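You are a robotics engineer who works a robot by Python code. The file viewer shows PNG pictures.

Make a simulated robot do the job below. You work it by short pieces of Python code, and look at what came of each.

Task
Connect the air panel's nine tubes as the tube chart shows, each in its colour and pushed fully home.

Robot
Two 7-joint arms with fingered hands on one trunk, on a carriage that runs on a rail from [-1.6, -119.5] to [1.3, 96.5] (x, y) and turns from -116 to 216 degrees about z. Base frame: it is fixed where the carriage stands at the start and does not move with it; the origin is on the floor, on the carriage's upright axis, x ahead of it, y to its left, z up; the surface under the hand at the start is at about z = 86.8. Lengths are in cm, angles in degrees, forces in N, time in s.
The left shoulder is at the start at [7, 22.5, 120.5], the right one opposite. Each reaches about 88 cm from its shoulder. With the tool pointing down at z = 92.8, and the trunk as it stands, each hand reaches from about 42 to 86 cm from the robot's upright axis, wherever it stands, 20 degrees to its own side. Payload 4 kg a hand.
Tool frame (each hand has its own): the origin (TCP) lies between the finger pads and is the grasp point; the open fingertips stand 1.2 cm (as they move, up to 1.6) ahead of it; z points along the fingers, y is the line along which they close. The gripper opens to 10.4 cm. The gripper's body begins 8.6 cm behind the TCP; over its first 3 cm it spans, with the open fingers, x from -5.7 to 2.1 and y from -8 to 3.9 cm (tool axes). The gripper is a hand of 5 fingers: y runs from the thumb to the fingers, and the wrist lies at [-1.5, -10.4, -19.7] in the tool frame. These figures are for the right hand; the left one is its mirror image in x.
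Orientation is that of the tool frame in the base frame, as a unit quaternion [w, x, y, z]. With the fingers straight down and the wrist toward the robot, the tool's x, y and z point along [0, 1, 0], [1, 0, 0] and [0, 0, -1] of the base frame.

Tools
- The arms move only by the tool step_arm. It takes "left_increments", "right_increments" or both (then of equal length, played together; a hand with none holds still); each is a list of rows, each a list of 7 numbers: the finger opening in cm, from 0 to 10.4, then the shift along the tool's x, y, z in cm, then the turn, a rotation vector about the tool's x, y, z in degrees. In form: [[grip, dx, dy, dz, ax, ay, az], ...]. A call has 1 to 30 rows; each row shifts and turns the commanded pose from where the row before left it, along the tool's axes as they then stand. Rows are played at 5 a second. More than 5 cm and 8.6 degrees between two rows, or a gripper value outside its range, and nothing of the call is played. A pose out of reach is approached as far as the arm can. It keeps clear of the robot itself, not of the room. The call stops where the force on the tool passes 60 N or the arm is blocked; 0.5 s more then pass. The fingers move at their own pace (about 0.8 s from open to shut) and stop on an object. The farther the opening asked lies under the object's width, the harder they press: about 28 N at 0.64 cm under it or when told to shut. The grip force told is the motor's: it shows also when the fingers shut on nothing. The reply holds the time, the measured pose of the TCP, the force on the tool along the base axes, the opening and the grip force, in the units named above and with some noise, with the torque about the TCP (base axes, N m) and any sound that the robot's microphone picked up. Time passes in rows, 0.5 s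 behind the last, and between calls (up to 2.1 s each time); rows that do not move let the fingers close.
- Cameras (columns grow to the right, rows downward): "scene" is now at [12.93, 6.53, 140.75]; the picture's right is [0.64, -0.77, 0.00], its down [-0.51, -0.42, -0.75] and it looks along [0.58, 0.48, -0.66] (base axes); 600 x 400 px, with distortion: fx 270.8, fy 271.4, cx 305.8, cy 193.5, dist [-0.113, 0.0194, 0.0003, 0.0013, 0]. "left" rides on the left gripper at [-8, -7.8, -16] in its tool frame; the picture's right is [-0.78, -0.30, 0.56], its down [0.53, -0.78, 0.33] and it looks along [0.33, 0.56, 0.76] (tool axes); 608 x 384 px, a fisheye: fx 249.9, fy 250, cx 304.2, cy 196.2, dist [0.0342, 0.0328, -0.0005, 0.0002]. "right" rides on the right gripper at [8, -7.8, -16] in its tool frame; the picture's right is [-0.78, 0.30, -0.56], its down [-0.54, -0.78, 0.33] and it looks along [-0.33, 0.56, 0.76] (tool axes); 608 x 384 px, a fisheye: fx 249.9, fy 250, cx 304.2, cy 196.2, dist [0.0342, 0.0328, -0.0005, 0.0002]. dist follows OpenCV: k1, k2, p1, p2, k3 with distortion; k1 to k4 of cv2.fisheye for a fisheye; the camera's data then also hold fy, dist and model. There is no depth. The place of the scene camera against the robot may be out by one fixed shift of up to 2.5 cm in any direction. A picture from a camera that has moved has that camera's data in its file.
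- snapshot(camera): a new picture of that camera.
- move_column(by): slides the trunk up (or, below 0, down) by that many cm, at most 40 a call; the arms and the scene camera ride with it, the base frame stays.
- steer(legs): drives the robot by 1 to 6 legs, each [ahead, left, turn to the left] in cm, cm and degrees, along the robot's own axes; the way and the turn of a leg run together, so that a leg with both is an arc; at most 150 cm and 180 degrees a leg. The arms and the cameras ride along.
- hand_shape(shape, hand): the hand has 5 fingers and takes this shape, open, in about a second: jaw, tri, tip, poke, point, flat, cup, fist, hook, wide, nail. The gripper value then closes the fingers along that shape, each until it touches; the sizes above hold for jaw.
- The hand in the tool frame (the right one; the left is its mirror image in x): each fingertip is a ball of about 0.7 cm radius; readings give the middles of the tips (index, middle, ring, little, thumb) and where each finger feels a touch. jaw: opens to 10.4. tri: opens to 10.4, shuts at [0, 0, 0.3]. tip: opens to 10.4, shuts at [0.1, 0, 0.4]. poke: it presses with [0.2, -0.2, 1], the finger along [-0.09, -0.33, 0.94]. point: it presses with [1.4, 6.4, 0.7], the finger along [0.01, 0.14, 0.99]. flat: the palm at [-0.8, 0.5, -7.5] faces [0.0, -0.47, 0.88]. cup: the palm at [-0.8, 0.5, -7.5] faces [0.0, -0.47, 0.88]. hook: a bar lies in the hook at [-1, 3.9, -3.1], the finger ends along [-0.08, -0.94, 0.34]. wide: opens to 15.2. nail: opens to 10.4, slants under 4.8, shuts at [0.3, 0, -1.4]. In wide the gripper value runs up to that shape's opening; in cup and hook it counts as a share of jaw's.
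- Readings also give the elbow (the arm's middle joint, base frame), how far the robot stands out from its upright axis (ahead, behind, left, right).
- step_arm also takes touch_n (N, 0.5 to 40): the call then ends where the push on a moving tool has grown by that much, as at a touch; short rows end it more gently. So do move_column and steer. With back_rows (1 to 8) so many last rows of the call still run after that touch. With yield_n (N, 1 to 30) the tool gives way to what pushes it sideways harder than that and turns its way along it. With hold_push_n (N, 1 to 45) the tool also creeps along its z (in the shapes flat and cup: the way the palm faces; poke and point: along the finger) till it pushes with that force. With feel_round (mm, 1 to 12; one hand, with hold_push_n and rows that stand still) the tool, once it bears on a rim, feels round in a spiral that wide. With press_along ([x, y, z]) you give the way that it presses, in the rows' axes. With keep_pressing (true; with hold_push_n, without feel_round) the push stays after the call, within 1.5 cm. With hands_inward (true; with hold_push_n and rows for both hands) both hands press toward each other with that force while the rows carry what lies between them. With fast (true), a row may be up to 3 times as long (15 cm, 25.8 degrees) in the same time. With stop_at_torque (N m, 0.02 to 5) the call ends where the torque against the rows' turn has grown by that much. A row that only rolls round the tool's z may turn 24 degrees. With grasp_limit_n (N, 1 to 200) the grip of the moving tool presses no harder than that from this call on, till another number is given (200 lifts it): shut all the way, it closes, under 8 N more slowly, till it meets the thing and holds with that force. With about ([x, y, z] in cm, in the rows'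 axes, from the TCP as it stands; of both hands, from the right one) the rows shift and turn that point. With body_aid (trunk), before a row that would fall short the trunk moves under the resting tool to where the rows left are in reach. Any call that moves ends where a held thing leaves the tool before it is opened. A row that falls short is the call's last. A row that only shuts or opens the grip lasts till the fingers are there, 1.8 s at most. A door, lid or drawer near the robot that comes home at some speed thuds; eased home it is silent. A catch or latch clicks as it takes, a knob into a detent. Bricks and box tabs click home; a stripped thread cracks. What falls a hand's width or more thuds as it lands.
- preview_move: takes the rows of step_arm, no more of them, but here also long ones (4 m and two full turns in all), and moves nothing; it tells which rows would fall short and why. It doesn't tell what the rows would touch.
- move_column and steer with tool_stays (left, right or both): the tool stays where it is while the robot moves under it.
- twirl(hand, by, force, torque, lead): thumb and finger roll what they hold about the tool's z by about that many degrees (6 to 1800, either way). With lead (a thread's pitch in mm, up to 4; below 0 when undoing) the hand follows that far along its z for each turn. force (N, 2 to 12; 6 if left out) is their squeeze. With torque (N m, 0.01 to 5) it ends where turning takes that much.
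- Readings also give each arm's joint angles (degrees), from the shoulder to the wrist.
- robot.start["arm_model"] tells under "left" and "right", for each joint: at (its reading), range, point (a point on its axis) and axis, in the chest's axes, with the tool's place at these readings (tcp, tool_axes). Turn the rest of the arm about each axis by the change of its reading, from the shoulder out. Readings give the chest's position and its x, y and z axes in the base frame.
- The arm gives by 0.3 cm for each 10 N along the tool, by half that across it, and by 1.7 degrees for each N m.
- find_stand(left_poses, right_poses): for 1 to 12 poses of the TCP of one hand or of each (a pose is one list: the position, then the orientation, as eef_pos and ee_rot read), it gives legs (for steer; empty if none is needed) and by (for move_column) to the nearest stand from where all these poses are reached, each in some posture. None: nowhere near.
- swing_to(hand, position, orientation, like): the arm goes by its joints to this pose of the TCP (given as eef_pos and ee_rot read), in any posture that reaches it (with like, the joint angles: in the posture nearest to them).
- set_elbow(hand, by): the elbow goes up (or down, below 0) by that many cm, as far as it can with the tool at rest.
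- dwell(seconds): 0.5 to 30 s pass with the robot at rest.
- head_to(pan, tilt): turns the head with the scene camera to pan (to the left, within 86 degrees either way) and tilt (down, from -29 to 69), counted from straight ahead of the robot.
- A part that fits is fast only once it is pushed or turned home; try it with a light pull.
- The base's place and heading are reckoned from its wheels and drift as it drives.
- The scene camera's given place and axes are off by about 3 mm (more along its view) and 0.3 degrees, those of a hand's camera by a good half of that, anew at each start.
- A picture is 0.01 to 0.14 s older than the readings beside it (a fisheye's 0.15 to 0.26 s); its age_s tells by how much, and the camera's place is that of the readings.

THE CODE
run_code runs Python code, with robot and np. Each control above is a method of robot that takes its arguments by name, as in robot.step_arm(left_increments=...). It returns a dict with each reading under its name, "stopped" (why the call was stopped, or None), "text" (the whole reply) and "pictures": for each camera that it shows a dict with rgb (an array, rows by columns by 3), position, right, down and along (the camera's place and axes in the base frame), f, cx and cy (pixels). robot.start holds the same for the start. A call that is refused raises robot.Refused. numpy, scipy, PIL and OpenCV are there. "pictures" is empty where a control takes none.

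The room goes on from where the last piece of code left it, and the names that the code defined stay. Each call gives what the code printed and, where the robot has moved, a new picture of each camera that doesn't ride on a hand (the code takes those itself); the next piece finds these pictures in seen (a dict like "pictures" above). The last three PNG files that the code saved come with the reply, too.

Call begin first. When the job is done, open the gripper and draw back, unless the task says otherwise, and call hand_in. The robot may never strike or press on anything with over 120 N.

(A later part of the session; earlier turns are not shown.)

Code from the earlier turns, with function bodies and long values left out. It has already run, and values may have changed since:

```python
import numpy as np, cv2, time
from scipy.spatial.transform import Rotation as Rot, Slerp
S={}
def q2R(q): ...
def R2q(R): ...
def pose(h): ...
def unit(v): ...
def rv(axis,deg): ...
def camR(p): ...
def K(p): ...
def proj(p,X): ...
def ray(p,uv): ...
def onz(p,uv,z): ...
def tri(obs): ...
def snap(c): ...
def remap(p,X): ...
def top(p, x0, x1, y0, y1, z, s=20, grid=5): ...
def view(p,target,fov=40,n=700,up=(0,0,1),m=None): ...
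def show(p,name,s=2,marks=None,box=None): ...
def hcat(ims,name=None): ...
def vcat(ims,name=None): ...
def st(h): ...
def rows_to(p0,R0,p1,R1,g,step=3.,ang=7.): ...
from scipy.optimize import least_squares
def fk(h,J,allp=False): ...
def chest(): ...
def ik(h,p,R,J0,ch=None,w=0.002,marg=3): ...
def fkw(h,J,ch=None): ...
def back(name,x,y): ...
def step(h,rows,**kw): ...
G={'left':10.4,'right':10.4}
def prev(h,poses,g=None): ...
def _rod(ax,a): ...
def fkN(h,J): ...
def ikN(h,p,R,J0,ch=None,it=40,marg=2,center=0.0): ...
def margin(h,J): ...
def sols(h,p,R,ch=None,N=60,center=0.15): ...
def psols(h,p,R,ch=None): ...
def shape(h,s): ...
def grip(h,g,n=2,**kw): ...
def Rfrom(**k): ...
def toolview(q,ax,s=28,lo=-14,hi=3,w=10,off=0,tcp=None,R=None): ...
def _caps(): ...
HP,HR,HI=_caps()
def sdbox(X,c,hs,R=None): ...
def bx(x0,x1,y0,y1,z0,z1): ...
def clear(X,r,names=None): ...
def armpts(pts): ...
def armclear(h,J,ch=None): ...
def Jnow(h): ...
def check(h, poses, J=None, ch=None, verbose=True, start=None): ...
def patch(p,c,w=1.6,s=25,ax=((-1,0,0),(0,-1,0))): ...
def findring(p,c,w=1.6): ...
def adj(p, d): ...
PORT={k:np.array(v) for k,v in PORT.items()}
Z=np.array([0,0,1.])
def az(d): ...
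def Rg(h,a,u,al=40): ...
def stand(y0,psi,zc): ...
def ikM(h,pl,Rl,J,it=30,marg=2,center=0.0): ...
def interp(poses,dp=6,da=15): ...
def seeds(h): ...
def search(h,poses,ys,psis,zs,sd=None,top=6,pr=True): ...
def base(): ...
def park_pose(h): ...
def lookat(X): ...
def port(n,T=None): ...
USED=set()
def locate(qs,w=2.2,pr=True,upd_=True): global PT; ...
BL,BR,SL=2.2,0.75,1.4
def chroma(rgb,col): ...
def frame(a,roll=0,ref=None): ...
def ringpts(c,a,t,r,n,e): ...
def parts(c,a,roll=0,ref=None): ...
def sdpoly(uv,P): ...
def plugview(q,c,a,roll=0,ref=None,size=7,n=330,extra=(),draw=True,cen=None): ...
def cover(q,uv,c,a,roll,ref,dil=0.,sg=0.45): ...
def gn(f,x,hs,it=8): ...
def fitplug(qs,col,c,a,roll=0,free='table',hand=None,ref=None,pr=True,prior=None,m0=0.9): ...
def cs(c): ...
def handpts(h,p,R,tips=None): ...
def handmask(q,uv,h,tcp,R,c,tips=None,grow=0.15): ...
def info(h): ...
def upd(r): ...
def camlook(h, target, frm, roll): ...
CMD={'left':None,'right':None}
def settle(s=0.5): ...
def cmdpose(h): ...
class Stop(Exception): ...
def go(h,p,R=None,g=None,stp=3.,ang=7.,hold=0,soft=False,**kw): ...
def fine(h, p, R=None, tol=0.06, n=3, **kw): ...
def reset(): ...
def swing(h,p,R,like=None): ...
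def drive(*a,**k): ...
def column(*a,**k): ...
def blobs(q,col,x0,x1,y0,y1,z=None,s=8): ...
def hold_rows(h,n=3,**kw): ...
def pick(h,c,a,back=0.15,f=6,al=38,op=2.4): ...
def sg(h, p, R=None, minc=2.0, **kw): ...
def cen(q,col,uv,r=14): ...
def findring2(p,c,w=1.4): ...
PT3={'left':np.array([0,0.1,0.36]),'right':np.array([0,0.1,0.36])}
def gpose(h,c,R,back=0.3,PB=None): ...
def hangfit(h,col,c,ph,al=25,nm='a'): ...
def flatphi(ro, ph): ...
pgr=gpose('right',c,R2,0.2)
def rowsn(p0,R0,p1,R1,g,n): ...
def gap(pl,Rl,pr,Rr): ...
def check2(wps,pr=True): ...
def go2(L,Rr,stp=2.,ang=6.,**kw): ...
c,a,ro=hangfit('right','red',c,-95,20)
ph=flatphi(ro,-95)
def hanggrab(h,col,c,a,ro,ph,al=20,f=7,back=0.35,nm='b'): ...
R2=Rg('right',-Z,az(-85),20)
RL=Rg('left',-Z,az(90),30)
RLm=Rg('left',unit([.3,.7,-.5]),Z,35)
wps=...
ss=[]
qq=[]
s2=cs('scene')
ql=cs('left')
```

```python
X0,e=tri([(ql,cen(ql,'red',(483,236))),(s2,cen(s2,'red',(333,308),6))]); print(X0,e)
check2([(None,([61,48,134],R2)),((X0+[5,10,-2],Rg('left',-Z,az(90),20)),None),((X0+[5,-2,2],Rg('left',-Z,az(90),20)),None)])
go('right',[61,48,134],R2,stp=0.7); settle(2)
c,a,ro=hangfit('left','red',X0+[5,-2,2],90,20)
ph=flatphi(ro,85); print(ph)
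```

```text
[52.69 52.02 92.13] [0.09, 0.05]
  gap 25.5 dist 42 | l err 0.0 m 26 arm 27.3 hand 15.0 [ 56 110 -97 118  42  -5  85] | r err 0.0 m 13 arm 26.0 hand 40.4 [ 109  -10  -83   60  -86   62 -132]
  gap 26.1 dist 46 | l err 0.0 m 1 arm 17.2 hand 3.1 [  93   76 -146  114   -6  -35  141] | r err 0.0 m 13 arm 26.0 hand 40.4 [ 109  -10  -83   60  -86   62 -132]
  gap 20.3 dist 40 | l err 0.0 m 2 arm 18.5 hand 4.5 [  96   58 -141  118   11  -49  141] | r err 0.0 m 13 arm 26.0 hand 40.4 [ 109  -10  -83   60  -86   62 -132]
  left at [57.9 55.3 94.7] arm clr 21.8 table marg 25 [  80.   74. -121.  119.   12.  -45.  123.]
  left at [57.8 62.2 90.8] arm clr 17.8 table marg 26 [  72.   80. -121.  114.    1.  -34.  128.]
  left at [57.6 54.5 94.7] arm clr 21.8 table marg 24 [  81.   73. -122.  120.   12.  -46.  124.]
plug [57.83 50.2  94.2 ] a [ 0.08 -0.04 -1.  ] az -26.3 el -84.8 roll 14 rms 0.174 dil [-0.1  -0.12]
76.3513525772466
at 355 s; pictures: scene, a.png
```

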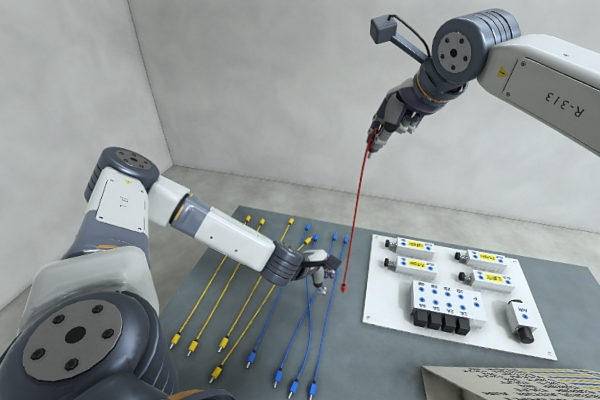

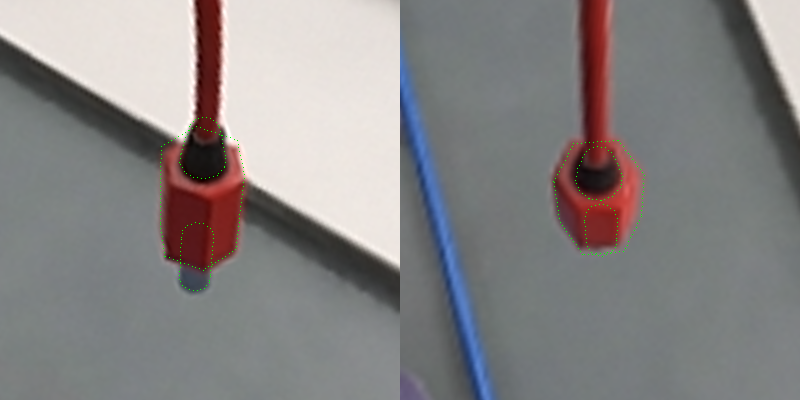

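```python
def sg(h,p,R=None,minc=2.0,minh=1.0,pr=True,**kw):
    p=np.array(p,float); p0,R0=cmdpose(h); R=R0 if R is None else R
    seg=interp([(p0,R0),(p,R)],15,40)[1:]; oh='left' if h=='right' else 'right'
    for pp,RR in seg:
        o=check(h,[(pp,RR)],verbose=False)[0]
        if o[2][0]<minc: print('ARM CLOSE',o[2],np.round(pp)); raise Stop('arm close')
        if o[3][0]<minh and o[3][0]<clear(handpts(h,*pose(h)),HR)[0]-0.3: print('HAND CLOSE',o[3],np.round(pp)); raise Stop('hand close')
        go(h,pp,RR,**kw)
    ac=armclear(h,Jnow(h))
    if pr: print(' ',h,'at',np.round(pose(h)[0],1),'arm clr %.1f %s'%ac,'marg %.0f'%margin(h,Jnow(h)),np.round(Jnow(h)))
qb=cs('left'); c,a,ro=fitplug([qb],'red',c,a,ro,free='all',prior=lambda cc,aa:np.array([(cc[2]-94.2)*30]))
RLg=hanggrab('left','red',c,a,ro,ph+30)
RLn=Rg('left',-Z,az(90),20); RRn=Rg('right',-Z,az(-90),20)
wps=[(([58,62,105],RLn),([60,46,124],RRn)),(([58,62,112],RLn),([58,46,112],RRn))]
print(check2(wps))
```

```text
plug [57.97 50.2  94.2 ] a [ 0.06 -0.03 -1.  ] az -23.3 el -86.3 roll 14 rms 0.180 dil [-0.13]
  left at [56.8 53.7 95. ] arm clr 21.1 table marg 20 [  74.   67. -118.  124.    8.  -66.  142.]
  left w 0.62 gf 6.2 F [0.7, -0.4, -0.1] tips [-0.87, 0.92, 0.43] [-0.03, -1.34, 0.26] touch [[-0.6, 0.48, 0.32], [0.67, 0.59, 0.46], None, None, [0.05, -0.69, 0.29]]
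  gap 11.7 dist 25 | l err 0.0 m 16 arm 24.7 hand 11.2 [  95   95 -117  128   40  -45   90] | r err 0.0 m 16 arm 24.2 hand 31.6 [ 105   -4  -95   74  -95   52 -116]
  gap 7.5 dist 16 | l err 0.0 m 13 arm 39.0 hand 25.0 [ 101   98 -108  131   55  -54   79] | r err 0.0 m 20 arm 16.9 hand 21.4 [  97   -3 -105   81 -110   43 -103]
True
at 362 s; pictures: scene, b.png
```

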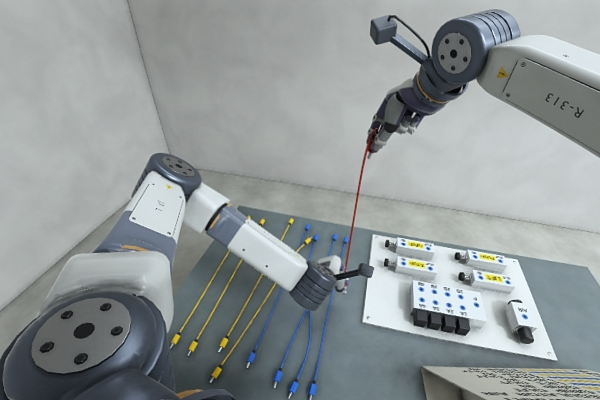

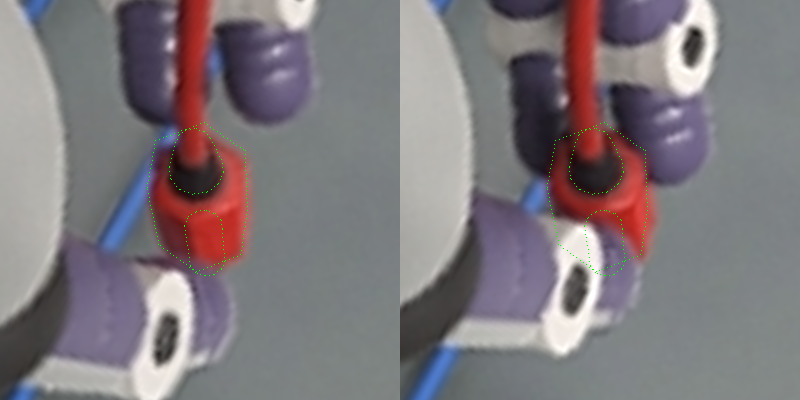

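```python
for w in wps: go2(*w,stp=1.5,ang=5)
settle(1); info('left'); info('right'); lookat([58,54,110])
ql,qr,s2=cs('left'),cs('right'),cs('scene')
show(s2,'a',3,box=(170,90,450,330))
ims=[]
for h in('left','right'):
    tp,Rr=pose(h); cc=tp+Rr@PT3[h]-0.35*Z
    ims+=[plugview(q,cc,-Z,0,n=380,size=7) for q in (ql,qr)]
hcat(ims,'b')
```

```text
left w 0.69 gf 7.3 F [-0.3, 0.7, 0.0] tips [-0.92, 0.81, 0.47] [-0.04, -1.18, 0.29] touch [[-0.68, 0.38, 0.32], [0.62, 0.51, 0.47], None, None, [0.12, -0.65, 0.34]]
  right w 0.56 gf 4.9 F [-0.1, -0.6, 0.2] tips [0.91, 1.05, 0.42] [-0.02, -1.02, 0.12] touch [[0.67, 0.87, 0.24], [-0.35, 0.38, 0.4], None, None, [0.03, -0.43, 0.3]]
at 369 s; pictures: scene, a.png, b.png
```

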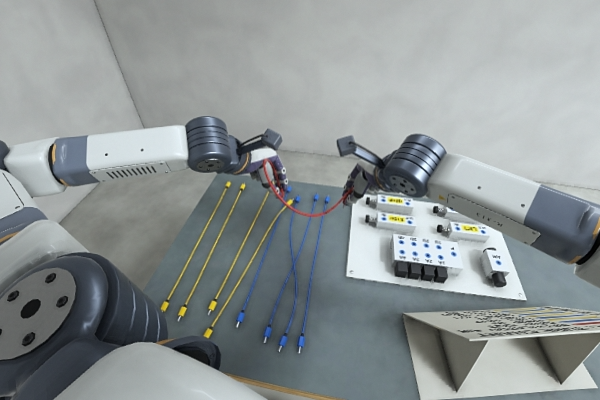

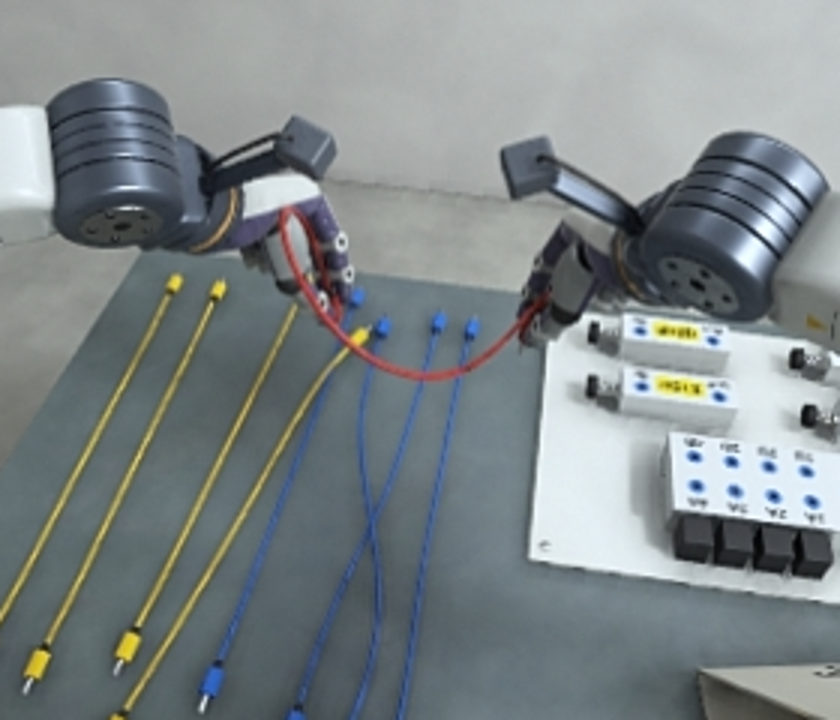

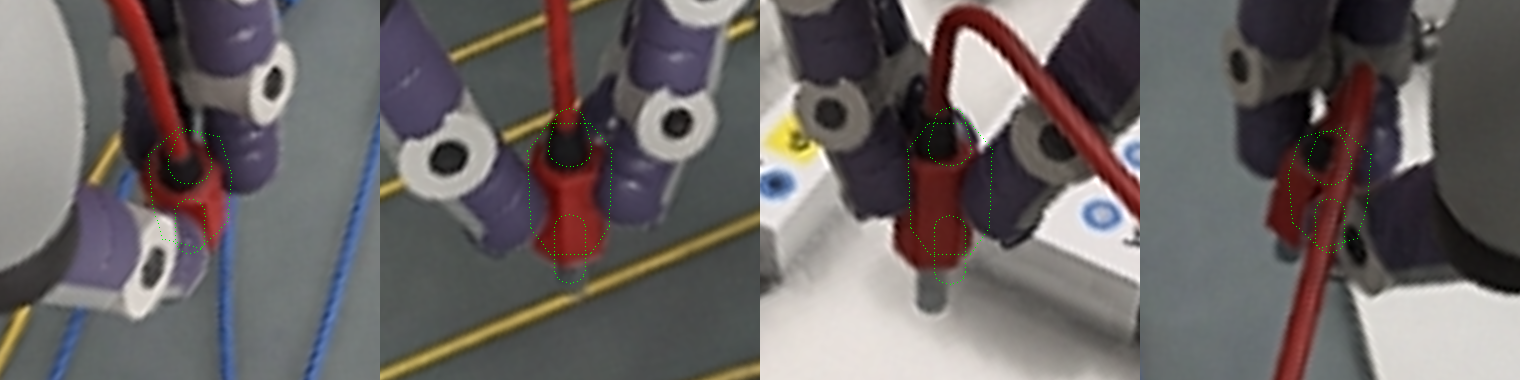

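```python
lib14=r'''
def _caps3():
    HPt=HP.copy(); HRt=HR.copy()
    for k,(a,b) in {3:((1,3.1,-8.1),(1.0,3.3,-3.2)),4:((1.0,3.3,-3.2),(.9,2.2,-1.0)),5:((.9,2.2,-1.0),(.9,1.35,.35))}.items():
        m=np.where(HI==k)[0]; HPt[m]=np.linspace(a,b,len(m))
    return HPt
HP3=_caps3()
def handpts(h,p,R,tips=None):
    tips=S[h+'_fingertips'] if tips is None else tips; sg=1 if h=='left' else -1
    tr=tips[1][2]>-2; P=(HP3 if tr else HP)*[sg,1,1]
    w=np.clip((P[:,2]+8.5)/8.8,0,1)[:,None]
    di=np.array(tips[0])-[-.13*sg,1.35,.35]; dt=np.array(tips[4])-[0,-1.4,.3]
    P=P+w*di*(HI<=2)[:,None]+w*dt*((HI>=11)&(HI<=13))[:,None]
    if tr: P=P+w*(np.array(tips[1])-[.9*sg,1.35,.35])*((HI>=3)&(HI<=5))[:,None]
    return P@R.T+p
def rel(q,h,p0,R0):
    p1,R1=q['hands'][h][:2]; M=R0@R1.T; o=dict(q); o['position']=M@(q['position']-p1)+p0
    for k in('right','down','along'): o[k]=M@q[k]
    o['hands']={hh:(M@(v[0]-p1)+p0,M@v[1],v[2]) for hh,v in q['hands'].items()}; return o
IH={}
def inhand(h,col,qs,nm=None,init=None,n=380):
    R0=Rg(h,-Z,az(90 if h=='left' else -90),10); p0=np.array([0,0,100.]); qs=[rel(q,h,p0,R0) for q in qs]
    if init is None: c=p0+R0@PT3[h]-0.4*Z; a=-Z; ro=0
    else: c=p0+R0@init[0]; a=R0@init[1]; ro=init[2]
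    c0=p0+R0@PT3[h]-0.4*Z
    c,a,ro=fitplug(qs,col,c,a,ro,free='all',m0=0.6,pr=False,prior=lambda cc,aa:(cc-c0)*1.5)
    IH[h]=(R0.T@(c-p0),R0.T@a,ro); at=IH[h][1]
    print(h,'in hand c',IH[h][0],'a',np.round(at,3),'alpha %.1f side %.1f roll %.0f'%(np.degrees(np.arctan2(at[0]*(1 if h=='left' else -1),at[2])),np.degrees(np.arcsin(at[1])),ro),'tip',IH[h][0]+at*(BL/2+SL))
    im=hcat([plugview(q,c,a,ro,n=n,size=6) for q in qs],nm); return im
'''
open('lib14.py','w').write(lib14); exec(lib14)
go2(([60,62,106],RLn),([56,47,114],RRn),stp=1.5); settle(); ql2=cs('left')
go2(([56,61,114],RLn),([60,46,106],RRn),stp=1.5); settle(); qr2=cs('right'); ql3=cs('left')
vcat([inhand('left','red',[ql,ql3,qr,qr2]),inhand('right','red',[qr,qr2,ql,ql2])],'a'); info('left'); info('right')
```

```text
left in hand c [0.35 0.08 0.95] a [ 0.26 -0.    0.97] alpha 14.9 side -0.0 roll -19 tip [0.99 0.08 3.36]
right in hand c [0.08 0.23 0.83] a [-0.06 -0.07  1.  ] alpha 3.7 side -3.9 roll -9 tip [-0.07  0.06  3.32]
  left w 0.68 gf 6.7 F [-0.3, 0.1, -0.8] tips [-0.92, 0.81, 0.47] [-0.04, -1.18, 0.29] touch [[-0.69, 0.39, 0.25], [0.63, 0.63, 0.42], None, None, [0.05, -0.8, 0.18]]
  right w 0.46 gf 5.1 F [-0.4, -0.3, -0.9] tips [0.91, 1.05, 0.42] [0.0, -1.0, 0.28] touch [[0.68, 0.93, 0.46], [-0.41, 0.39, 0.57], None, None, [0.14, -0.4, 0.3]]
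at 374 s; pictures: scene, a.png
```

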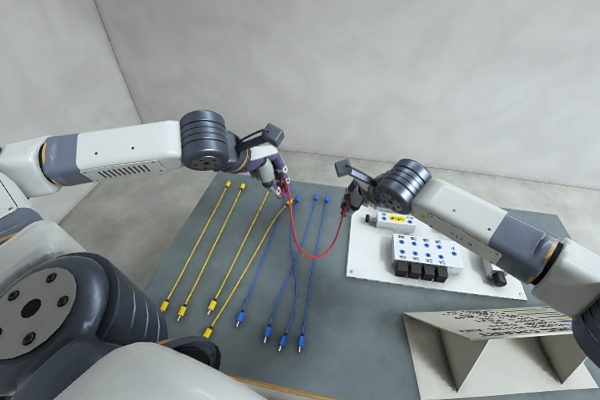

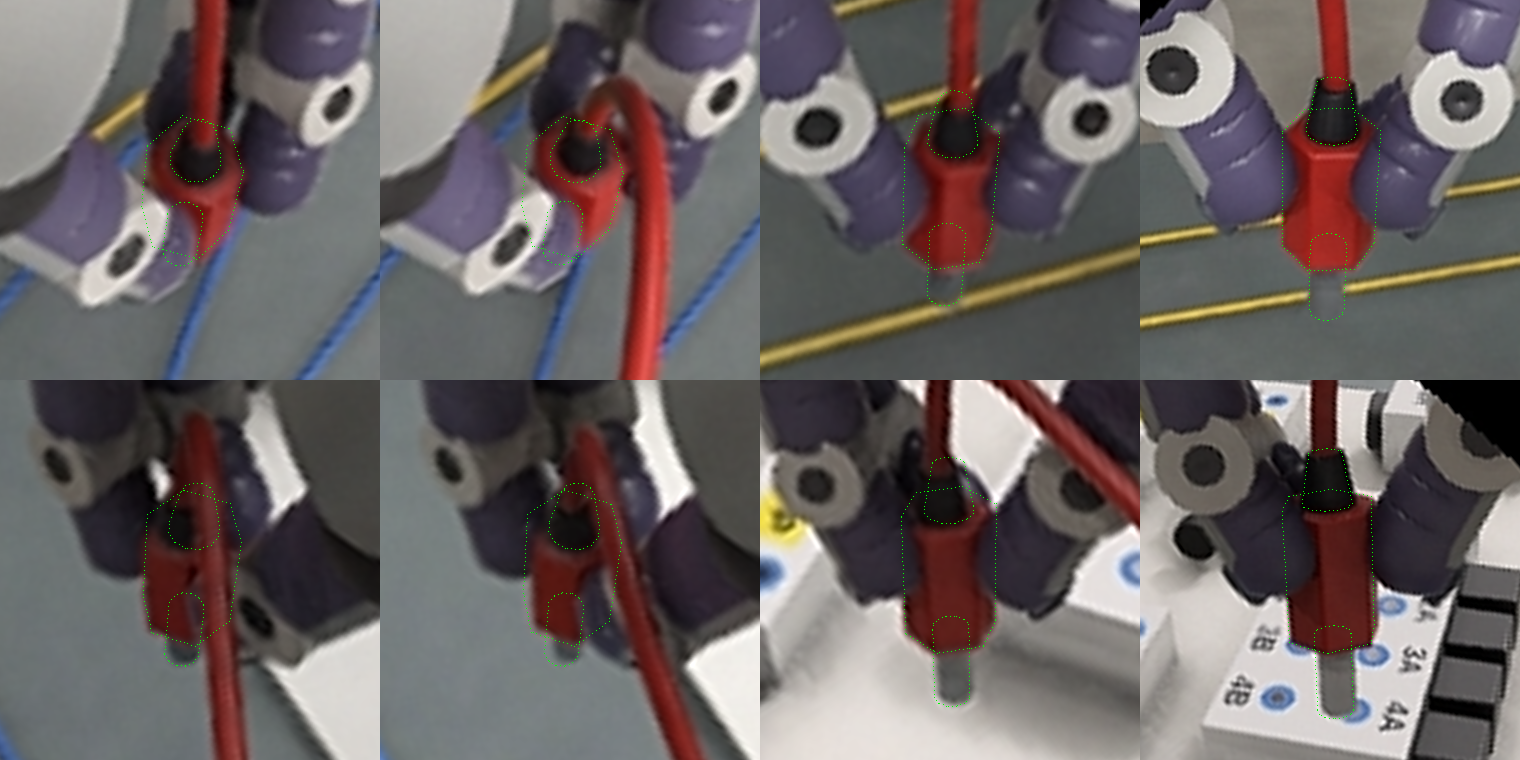

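```python
def ipose(h,n,ph,dz=0.):
    # tool pose that puts the held plug upright, its stem tip dz above port n
    c,a,ro=IH[h]; R0=Rg(h,-Z,az(ph),10); w=R0@a; R=Rot.align_vectors([-Z],[w])[0].as_matrix()@R0
    X=port(n) if isinstance(n,str) else np.array(n,float)
    return X+dz*Z-R@(c+a*(BL/2+SL)),R
def both(pl,pr,ys,ps,zs,top=6):
    A=search('left',pl,ys,ps,zs,sd=[Jnow('left'),[85,50,-80,80,70,-60,40]],pr=False); B=search('right',pr,ys,ps,zs,sd=[Jnow('right')],pr=False)
    sc=lambda o:min(o[1],30)+2*min(o[2],9); a={};b={}
    for o in A[::-1]: a[o[0]]=o
    for o in B[::-1]: b[o[0]]=o
    L=sorted([k for k in a if k in b],key=lambda k:-min(sc(a[k]),sc(b[k]))-0.2*max(sc(a[k]),sc(b[k])))
    for k in L[:top]: print(k,'L m %.0f c %.1f'%a[k][1:3],np.round(a[k][4]),'R m %.0f c %.1f'%b[k][1:3],np.round(b[k][4]))
    return L
both([ipose('left','P',90,25),ipose('left','P',90,-1.4)],[ipose('right','AIR',-90,25),ipose('right','AIR',-90,-1.4)],range(-16,41,8),range(-30,31,10),(128,134,140));
```

```text
(-8, 10, 128) L m 50 c 2.2 [ 72.  36. -91.  83.  58. -41.  53.] R m 26 c 5.3 [  87.   15. -114.   88. -138.   65.  -74.]
(0, 0, 128) L m 43 c 6.7 [ 72.  43. -93.  94.  46. -46.  73.] R m 24 c 3.6 [  85.   14. -112.   89. -140.   61.  -82.]
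(-8, 0, 128) L m 44 c 3.8 [ 70.  52. -91.  92.  53. -40.  61.] R m 24 c 3.9 [  86.    1. -114.   78. -134.   61.  -80.]
(-16, 10, 134) L m 57 c 1.6 [ 66.  39. -90.  72.  69. -31.  35.] R m 22 c 5.1 [  80.   -1. -117.   68. -137.   60.  -74.]
(-8, 10, 134) L m 54 c 3.0 [ 67.  33. -92.  76.  55. -35.  53.] R m 20 c 5.5 [  80.   13. -115.   82. -144.   62.  -72.]
(-8, 0, 134) L m 45 c 4.7 [ 65.  48. -92.  86.  48. -34.  63.] R m 22 c 4.2 [  79.   -1. -116.   71. -140.   57.  -79.]
at 374 s; pictures: none, as the robot has not moved
```

```python
for pl,pr_ in ((60,-60),(50,-40)):
    print(pl,pr_); both([ipose('left','P',pl,25),ipose('left','P',pl,-1.4)],[ipose('right','AIR',pr_,25),ipose('right','AIR',pr_,-1.4)],range(-16,41,8),range(-30,31,10),(128,134,142));
```

```text
60 -60
(-8, 0, 128) L m 48 c 5.2 [ 67.  49. -83.  79.  96. -41.  -5.] R m 33 c 5.0 [  81.   10. -106.   78. -130.   41. -118.]
(0, 0, 128) L m 50 c 8.6 [ 69.  42. -86.  82.  84. -39.  11.] R m 33 c 4.3 [  80.   23. -104.   87. -131.   41. -123.]
(8, 10, 128) L m 40 c 8.9 [ 71.  17. -88.  69.  80. -41.  15.] R m 30 c 3.9 [  76.   50. -100.  102. -134.   39. -126.]
(-8, 0, 134) L m 55 c 5.9 [ 62.  45. -84.  72.  98. -36. -12.] R m 28 c 5.1 [  75.    8. -108.   72. -136.   37. -117.]
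(8, 0, 134) L m 53 c 11.3 [ 66.  30. -91.  75.  75. -33.  21.] R m 30 c 3.5 [  73.   32. -103.   86. -134.   32. -130.]
(0, 10, 128) L m 49 c 6.5 [ 70.  26. -84.  70.  87. -43.   3.] R m 27 c 5.3 [  78.   38. -102.   97. -137.   44. -117.]
50 -40
(-8, 10, 142) L m 30 c 4.8 [ 58.  15. -74.  32. 109. -49. -52.] R m 21 c 8.8 [  68.   19. -109.   66. -119.   18. -150.]
(-8, 10, 134) L m 48 c 2.4 [ 63.  25. -77.  52. 104. -50. -35.] R m 18 c 8.6 [  74.   24. -104.   78. -119.   28. -149.]
(-16, 10, 134) L m 39 c 1.1 [ 63.  27. -73.  41. 110. -57. -48.] R m 21 c 8.8 [  74.   11. -105.   67. -117.   29. -146.]
(-8, 10, 128) L m 42 c 1.8 [ 68.  29. -77.  60. 102. -53. -27.] R m 15 c 8.4 [  78.   27. -100.   84. -116.   35. -150.]
(0, 10, 142) L m 35 c 5.7 [ 57.  12. -78.  38. 104. -43. -39.] R m 13 c 8.4 [  67.   30. -108.   73. -115.   16. -158.]
(-8, 20, 134) L m 27 c 1.1 [ 66.   4. -74.  29. 104. -56. -47.] R m 23 c 9.4 [  72.   39. -102.   88. -129.   29. -138.]
at 374 s; pictures: none, as the robot has not moved
```

```python
def chestpose(h,p,ph,al=10):
    c,C=chest(); psi=base()[2]; return c+C@np.array(p,float),Rg(h,-Z,az(ph+psi),al)
wps=[(([58,58,126],RLn),([58,42,126],RRn)),(chestpose('left',[58,22,-6],65),chestpose('right',[58,4,-6],-65))]
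print(check2(wps))
for w in wps: go2(*w,stp=2,ang=6)
info('left'); info('right')
drive(-2,5); lookat([62,12,100]); info('left'); info('right'); st('left'); st('right')
```

```text
gap 7.4 dist 16 | l err 0.0 m 9 arm 39.9 hand 30.6 [104  88 -82 129  75 -77  77] | r err 0.0 m 21 arm 11.1 hand 20.8 [  97    3  -80   81 -104   64 -119]
  gap 7.5 dist 18 | l err 0.0 m 19 arm 39.9 hand 35.6 [101  57 -82  98  96 -68  21] | r err 0.0 m 31 arm 21.1 hand 25.0 [ 100   22  -80   92 -101   71 -129]
True
  left w 0.68 gf 7.0 F [0.2, 0.7, -1.2] tips [-0.92, 0.81, 0.47] [-0.04, -1.18, 0.29] touch [[-0.6, 0.38, 0.31], [0.59, 0.58, 0.42], None, None, [0.05, -0.75, 0.18]]
  right w 0.47 gf 4.7 F [0.6, 0.2, -0.6] tips [0.91, 1.05, 0.42] [0.02, -0.93, 0.3] touch [[0.71, 0.94, 0.39], [-0.32, 0.33, 0.47], None, None, [0.13, -0.35, 0.35]]
base [ 0.19 -2.13  5.6 ] chest [-0.1, -2.06, 133.97]
  left w 0.68 gf 7.2 F [0.5, -0.7, 0.3] tips [-0.92, 0.81, 0.47] [-0.04, -1.18, 0.29] touch [[-0.6, 0.41, 0.31], [0.61, 0.58, 0.45], None, None, [0.2, -0.64, 0.18]]
  right w 0.47 gf 5.4 F [0.1, 0.6, 0.6] tips [0.91, 1.05, 0.42] [0.02, -0.93, 0.3] touch [[0.71, 0.88, 0.36], [-0.48, 0.4, 0.48], None, None, [0.14, -0.32, 0.32]]
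left t 386.4 pos [55.79, 25.41, 127.24] q [0.048, 0.814, 0.575, -0.071] F [0.5, -0.7, 0.3] w 0.68 gf 7.2 J [100.8, 57.2, -82.9, 98.2, 95.2, -67.2, 20.9] stop None
right t 386.4 pos [57.42, 7.48, 127.44] q [-0.074, 0.491, 0.867, 0.045] F [0.1, 0.6, 0.6] w 0.47 gf 5.4 J [98.6, 22.6, -80.0, 92.1, -102.4, 70.6, -129.6] stop None
at 386 s; pictures: scene
```

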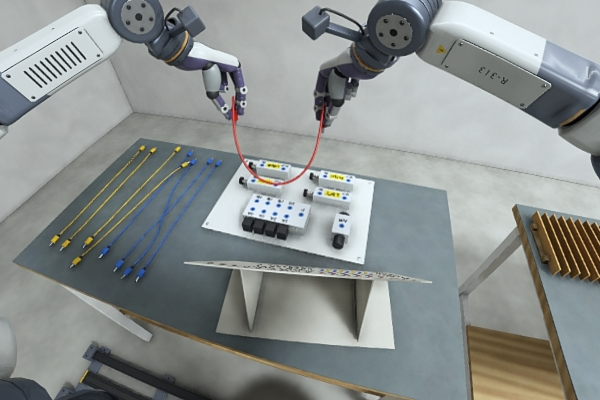

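```python
phR,phL=-55,65
wps=[(ipose('left',[64,22,106],phL),ipose('right','AIR',phR,12)),(ipose('left',[63,18,96],phL),ipose('right','AIR',phR,3))]
print(check2(wps))
go2(*wps[0],stp=1.5); print(armclear('right',Jnow('right')),armclear('left',Jnow('left')))
upd(robot.set_elbow(hand='right',by=4)); reset(); print(armclear('right',Jnow('right')),Jnow('right'))
go2(*wps[1],stp=1.); settle(); print(armclear('right',Jnow('right')),armclear('left',Jnow('left')))
ql,qr=cs('left'),cs('right'); locate([ql],upd_=False); locate([qr],upd_=False); locate([ql,qr])
show(ql,'a',marks=[port(n) for n in PORT]); show(qr,'b',marks=[port(n) for n in PORT])
```

```text
gap 11.1 dist 21 | l err 0.0 m 49 arm 17.7 hand 17.4 [ 82  44 -86  78  98 -49   3] | r err 0.0 m 38 arm 12.6 hand 13.9 [  80   31  -91   95 -124   50 -134]
  gap 11.2 dist 17 | l err 0.0 m 56 arm 11.6 hand 7.4 [ 73  39 -91  77  91 -38   6] | r err 0.0 m 31 arm 7.2 hand 4.9 [  72   29  -94   88 -133   42 -132]
True
(12.577039579126174, 'chart') (17.862691479660562, 'chart')
(13.366807589907136, 'chart') [  87.4   30.5 -101.7   95.  -122.7   44.1 -128.1]
(8.01103065459544, 'chart') (11.516547839327986, 'chart')
panel [ 0.06 -0.09 -0.05] 12 rms 0.024
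panel [ 0.02  0.07 -0.05] 8 rms 0.007
panel [ 0.05 -0.05 -0.05] 20 rms 0.061
at 396 s; pictures: scene, a.png, b.png
```

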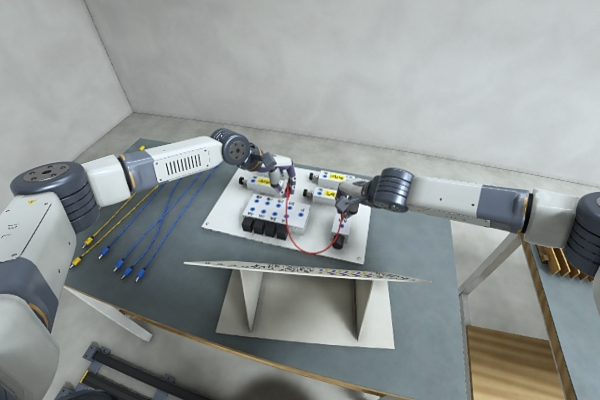

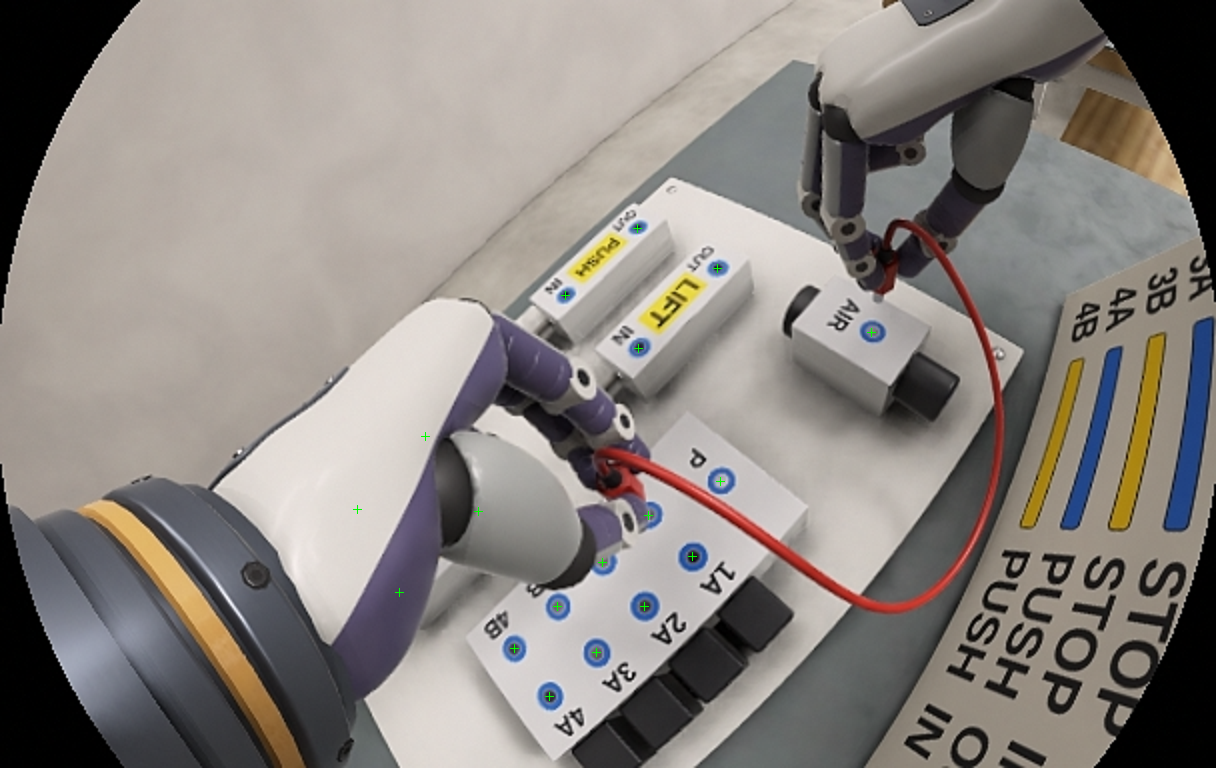

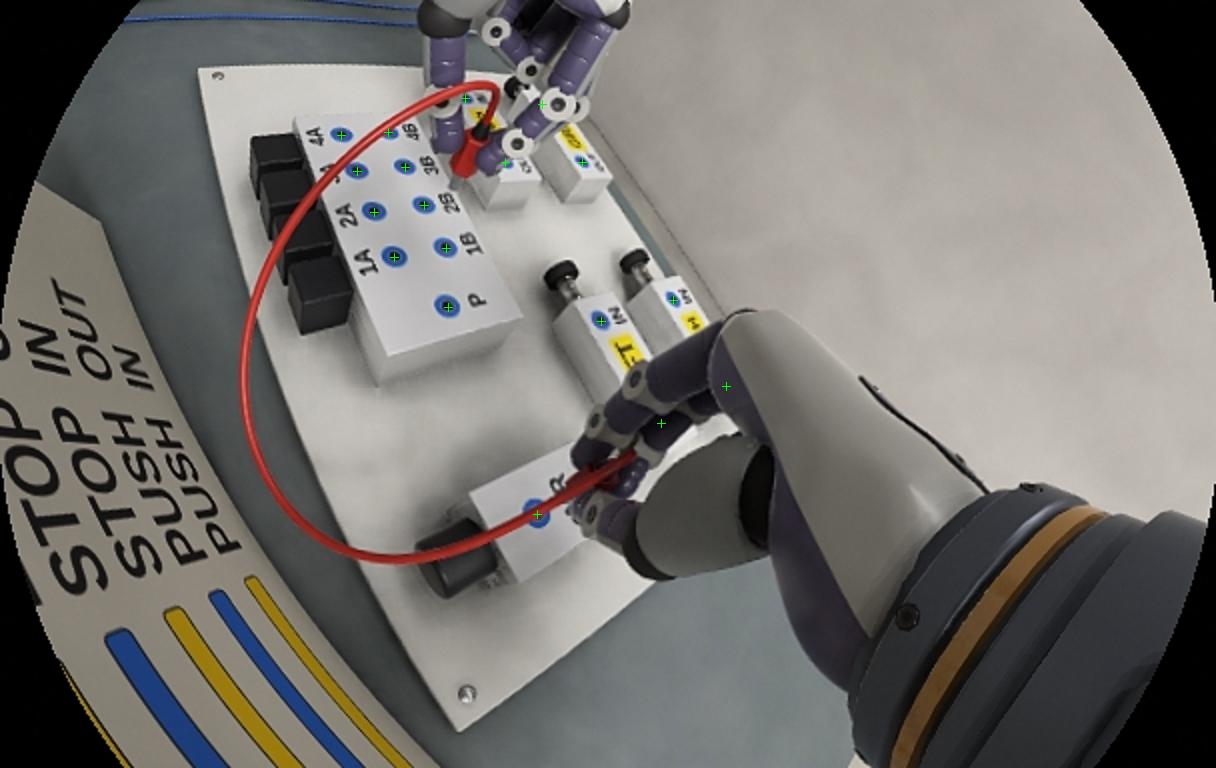

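```python
lib15=r'''
def anchor(q,pr=False):
    ob=[(port(n),findring(q,port(n),1.3)) for n in PORT if n not in USED]; ob=[(X,f[0]) for X,f in ob if f and np.linalg.norm(f[1]-X)<0.45]
    if not ob: return q
    X=np.array([o[0] for o in ob]); uv=np.array([o[1] for o in ob])
    s=least_squares(lambda d:np.r_[((proj(adj(q,d),X)-uv)/0.15).ravel(),d/[.08,.08,.08,.12,.12,.12]],np.zeros(6),loss='soft_l1')
    if pr: print('anchor',len(ob),s.x)
    return adj(q,s.x)
def held(h):
    p,R=pose(h); c,a,ro=IH[h]; return p+R@c,R@a
def heldroll(h):
    # roll of the held plug in the convention of frame()
    R0=Rg(h,-Z,az(90 if h=='left' else -90),10); c,a,ro=IH[h]; e=R0.T@frame(R0@a,ro)[0]; R=pose(h)[1]; f=frame(R@a,0); w=R@e
    return np.degrees(np.arctan2(w@f[1],w@f[0]))
def aim(h,col,n,nm='a',qs=None,size=6,N=420):
    qs=qs or [anchor(cs(k)) for k in('left','right')]
    c0,a0=held(h); ro=heldroll(h)
    c,a,ro=fitplug(qs,col,c0,a0,ro,free='all',m0=0.5,pr=False,prior=lambda cc,aa:np.r_[(cc-c0)*4,(aa-a0)*10])
    tip=c+a*(BL/2+SL); t0=c0+a0*(BL/2+SL)
    print(' tip-port',tip-port(n),'model',t0-port(n),'tilt',np.round(np.degrees(a[:2]),1))
    im=hcat([plugview(q,c,a,ro,n=N,size=size,extra=[port(n)],cen=port(n)+[0,0,1.6]) for q in qs],nm)
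    return c,a,ro,im
'''
open('lib15.py','w').write(lib15); exec(lib15)
p_,R_=ipose('right','AIR',phR,0.7); go('right',p_,R_,stp=0.5,hold=2); fine('right',p_,R_); settle()
c,a,ro,_=aim('right','red','AIR',N=600); info('right')
```

```text
tip-port [-0.13 -0.08  0.52] model [-0.09 -0.07  0.79] tilt [-1.5  3.1]
  right w 0.5 gf 4.9 F [-1.0, -0.1, -0.6] tips [1.05, 0.98, 0.48] [0.07, -0.85, 0.23] touch [[0.78, 0.9, 0.38], [-0.36, 0.56, 0.43], None, None, [0.16, -0.27, 0.35]]
at 400 s; pictures: scene, a.png
```

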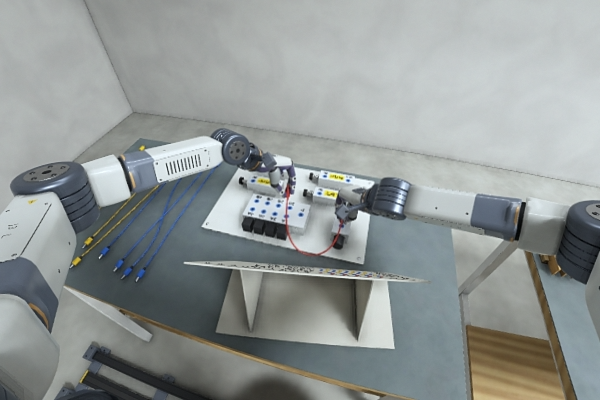

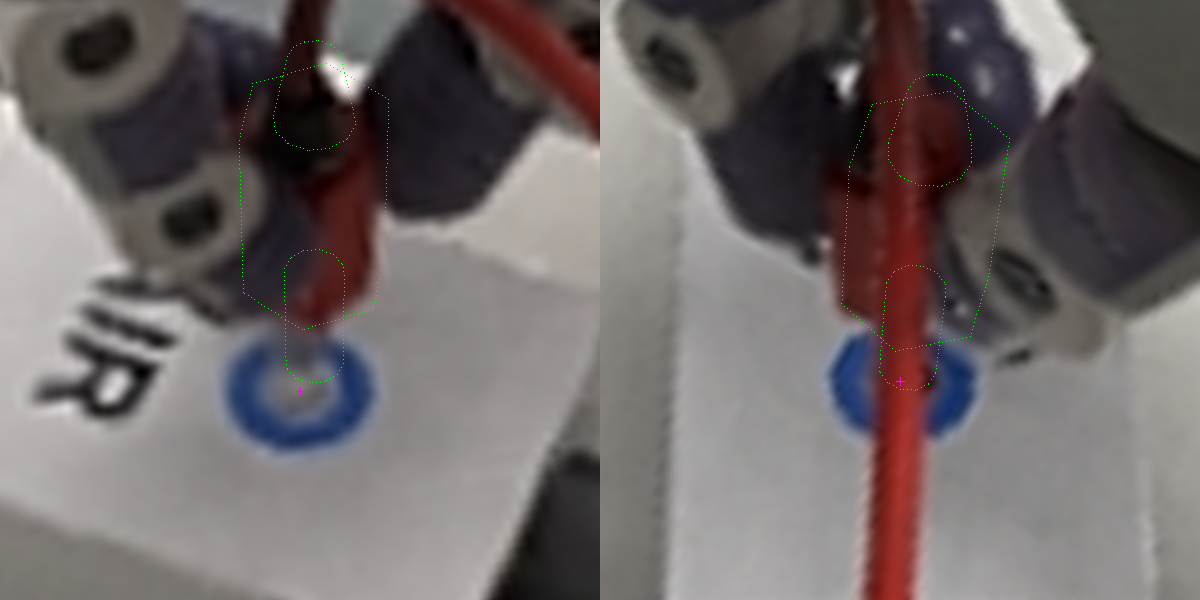

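```python
def depth(h,n):
    c,a=held(h); return port(n)[2]-(c+a*(BL/2+SL))[2]
def down(h,n,dz,touch=4,stp=0.1):
    p,R=cmdpose(h); r=go(h,p-dz*Z,R,stp=stp,hold=3,touch_n=touch,soft=True)
    if r['stopped']: settle()
    print('  depth %.2f'%depth(h,n),'F',S[h+'_ft_force'],'w',S[h+'_grip_width'],'gf',S[h+'_gripper_force']); return r
def look(n,nm='a',size=7,N=450,h=None):
    qs=[cs(k) for k in('left','right')]
    return hcat([plugview(q,port(n)+BL/2*Z,-Z,0,n=N,size=size,extra=[port(n)],cen=port(n)+[0,0,1.4],draw=False) for q in qs],nm)
ims=[]
for dz in (0.9,0.3,0.3):
    r=down('right','AIR',dz,3); ims.append(look('AIR',None,N=350))
    if r['stopped']: break
hcat(ims,'a'); info('right')
```

```text
depth 0.19 F [0.0, 0.2, 0.8] w 0.34 gf 4.6
  depth 0.34 F [0.6, -0.7, 2.9] w 0.46 gf 7.2
  depth 0.77 F [0.5, -1.0, 2.2] w 0.32 gf 6.7
  right w 0.32 gf 6.7 F [0.5, -1.0, 2.2] tips [0.94, 0.96, 0.45] [0.02, -0.88, 0.27] touch [[0.64, 0.97, 0.37], [-0.36, 0.42, 0.8], None, None, [0.11, -0.34, 0.36]]
at 405 s; pictures: scene
```

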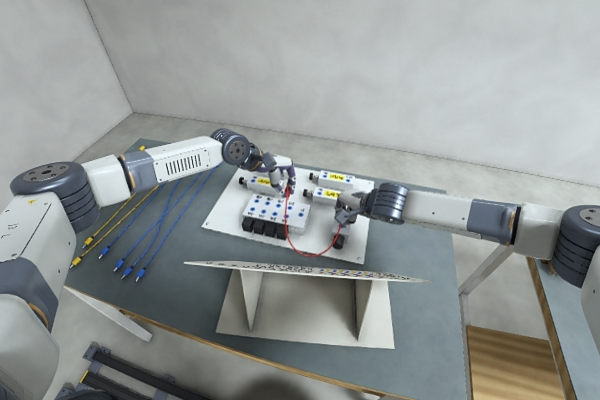

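```python
hcat(ims[:2],'a'); look('AIR','b',N=600)
```

```text
at 405 s; pictures: a.png, b.png
```

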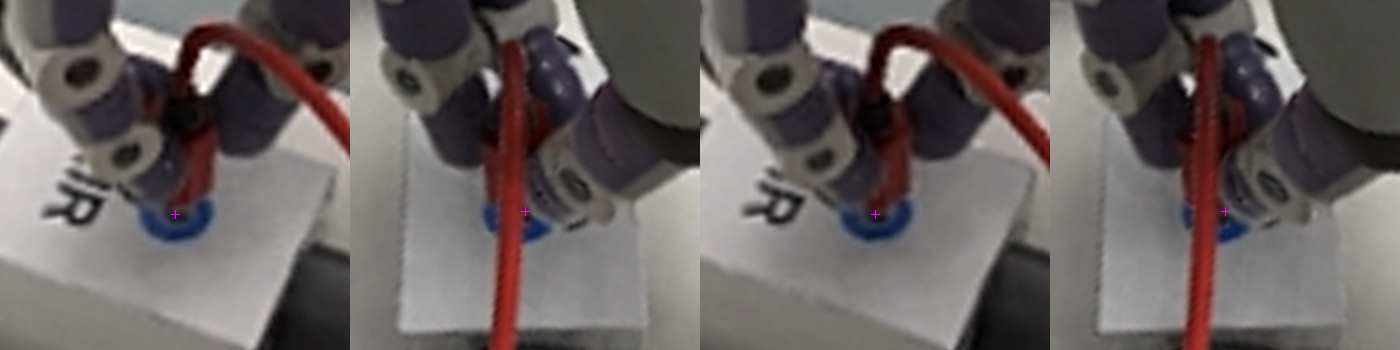

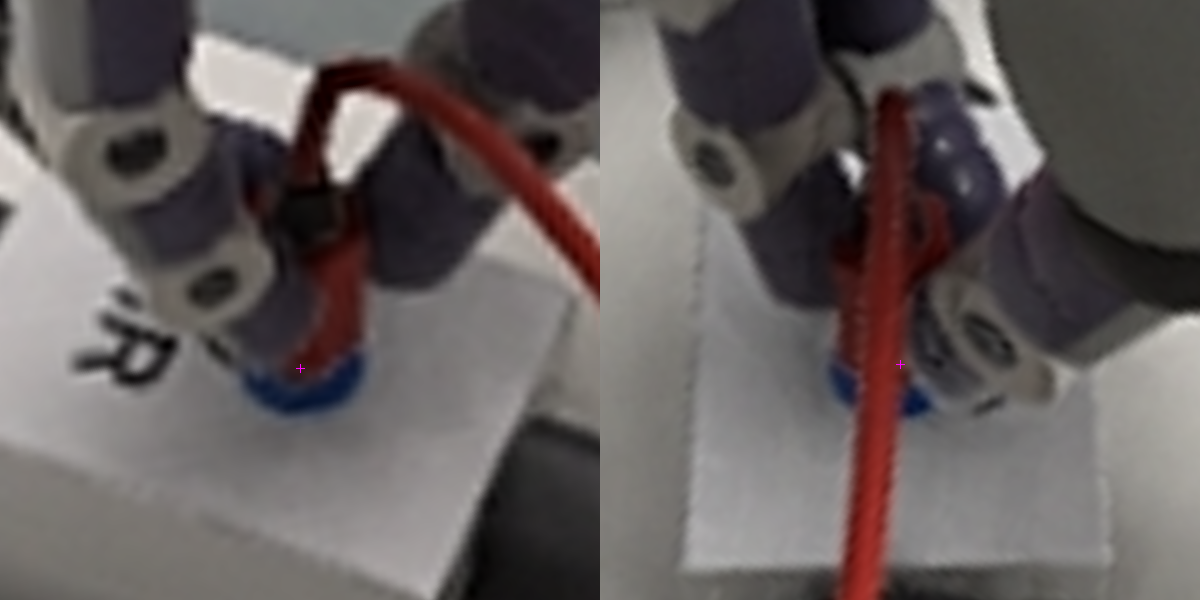

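```python
hold_rows('right',2,grasp_limit_n=9)
ims=[]
for dz in (0.2,0.2,0.2,0.2,0.2):
    r=down('right','AIR',dz,12); ims.append(look('AIR',None,N=300))
    if r['stopped'] or S['right_ft_force'][2]>16: break
info('right'); print(r['text'][-400:])
vcat([hcat(ims[:2]),hcat(ims[2:4] or ims[:1]),ims[-1]],'a')
```

```text
depth 0.75 F [0.9, -0.3, 4.2] w 0.36 gf 9.3
  depth 0.90 F [1.8, -2.8, 6.4] w 0.27 gf 9.3
  depth 0.90 F [1.8, -2.9, 8.4] w 0.22 gf 9.1
  depth 1.01 F [2.0, -3.9, 9.2] w 0.29 gf 8.9
  off by [-0.24 -0.17  0.54] 0.3 [73.3, 26.4, -103.9, 83.7, -136.5, 34.4, -124.5]
  depth 1.26 F [0.5, -4.5, 12.6] w 0.32 gf 9.4
  right w 0.32 gf 9.4 F [0.5, -4.5, 12.6] tips [0.83, 0.94, 0.39] [0.14, -0.78, 0.35] touch [[0.66, 0.82, 0.42], [-0.5, 0.27, 0.8], None, None, [-0.01, -0.27, 0.29]]
136.5, 34.4, -124.5]
right_elbow: [40.22, -34.38, 124.44]
right joints allow a turn about the tool's z of: [140.0, -10.0]
trunk travel left (down, up): [-83.4, 10.6]
robot x, y, heading: [0.19, -2.13, 5.6]
stands out: [70.8, 27.8, 121.2, 140.0]
chest position: [-0.34, -2.1, 133.8]
chest axes: [[0.9953, 0.0968, 0.0015], [-0.0968, 0.9953, 0.0006], [-0.0014, -0.0007, 1.0]]
head pan, tilt: [8.3, 46.7]
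at 413 s; pictures: scene, a.png
```

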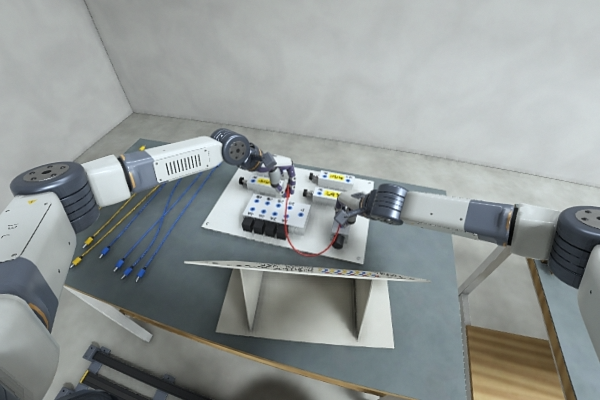

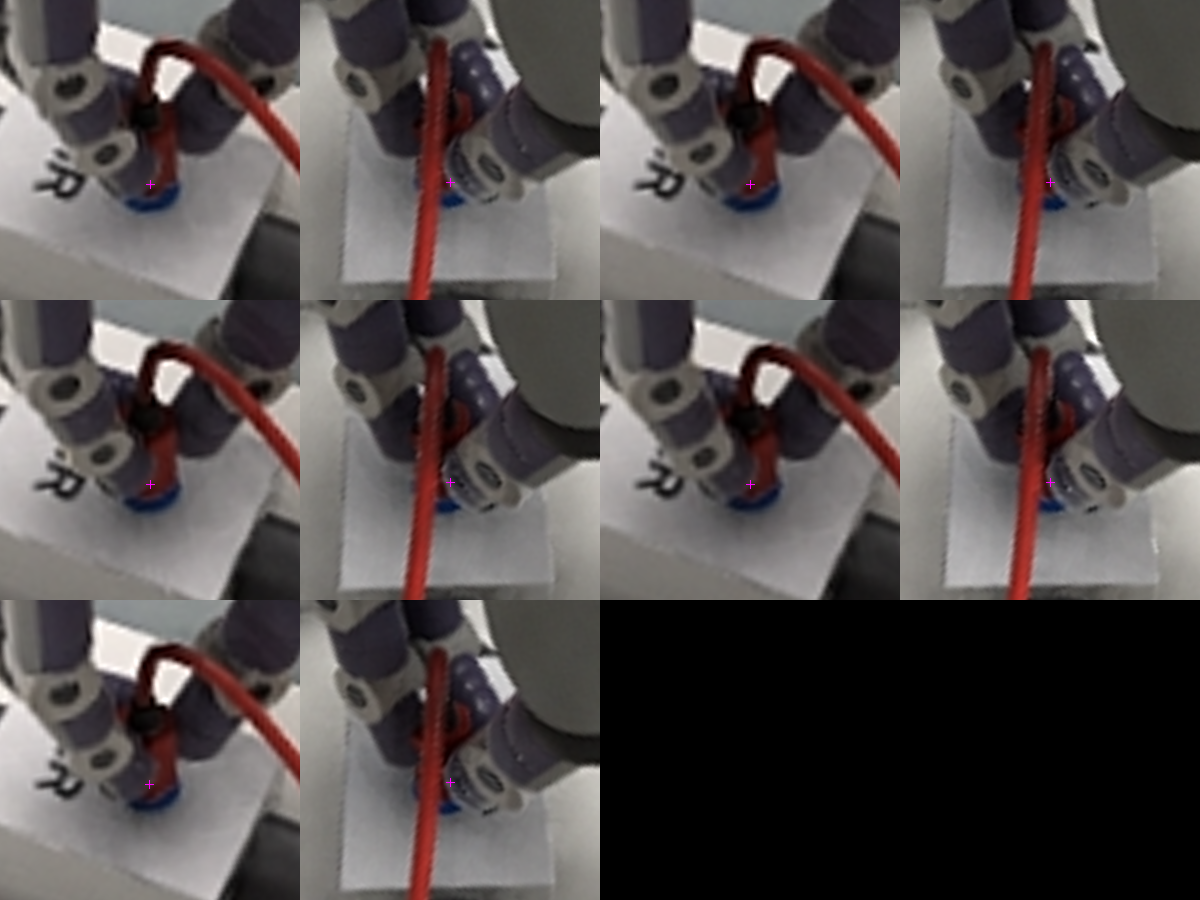

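```python
def nudge(h,d,n=1,hold=2,**kw):
    R=pose(h)[1]; v=[float(x) for x in R.T@np.array(d,float)/n]
    r=step(h,[[G[h]]+v+[0,0,0]]*n+[[G[h],0,0,0,0,0,0]]*hold,**kw); CMD[h]=None; return r
def push(h,n,F,rows=6,**kw):
    r=hold_rows(h,rows,hold_push_n=F,press_along=[float(v) for v in pose(h)[1].T@(-Z)],**kw); CMD[h]=None
    print('  push',F,'depth %.2f'%depth(h,n),'F',S[h+'_ft_force'],'w',S[h+'_grip_width'],'gf',S[h+'_gripper_force']); return r
nudge('right',[0,-0.15,0]); print(S['right_ft_force'],depth('right','AIR'))
r=push('right','AIR',17); info('right'); look('AIR','a',N=600)
print([l for l in r['text'].split('\n') if not l.startswith(('left','right'))])
```

```text
[0.8, -2.8, 11.7] 1.2683185904047178
SOUND: heard: snap
  push 17 depth 1.87 F [-0.2, -2.0, 14.6] w 0.33 gf 9.6
  right w 0.33 gf 9.6 F [-0.2, -2.0, 14.6] tips [0.83, 0.94, 0.39] [-0.05, -0.95, 0.28] touch [[0.71, 0.86, 0.39], [-0.52, 0.39, 0.85], None, None, [0.01, -0.32, 0.3]]
['time: 415.2', 'trunk travel left (down, up): [-83.4, 10.6]', 'robot x, y, heading: [0.19, -2.13, 5.6]', 'stands out: [70.8, 27.8, 121.2, 140.0]', 'chest position: [-0.35, -2.08, 133.8]', 'chest axes: [[0.9953, 0.0968, 0.0016], [-0.0968, 0.9953, 0.0004], [-0.0016, -0.0006, 1.0]]', 'head pan, tilt: [8.3, 46.7]', 'heard: snap']
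at 415 s; pictures: scene, a.png
```

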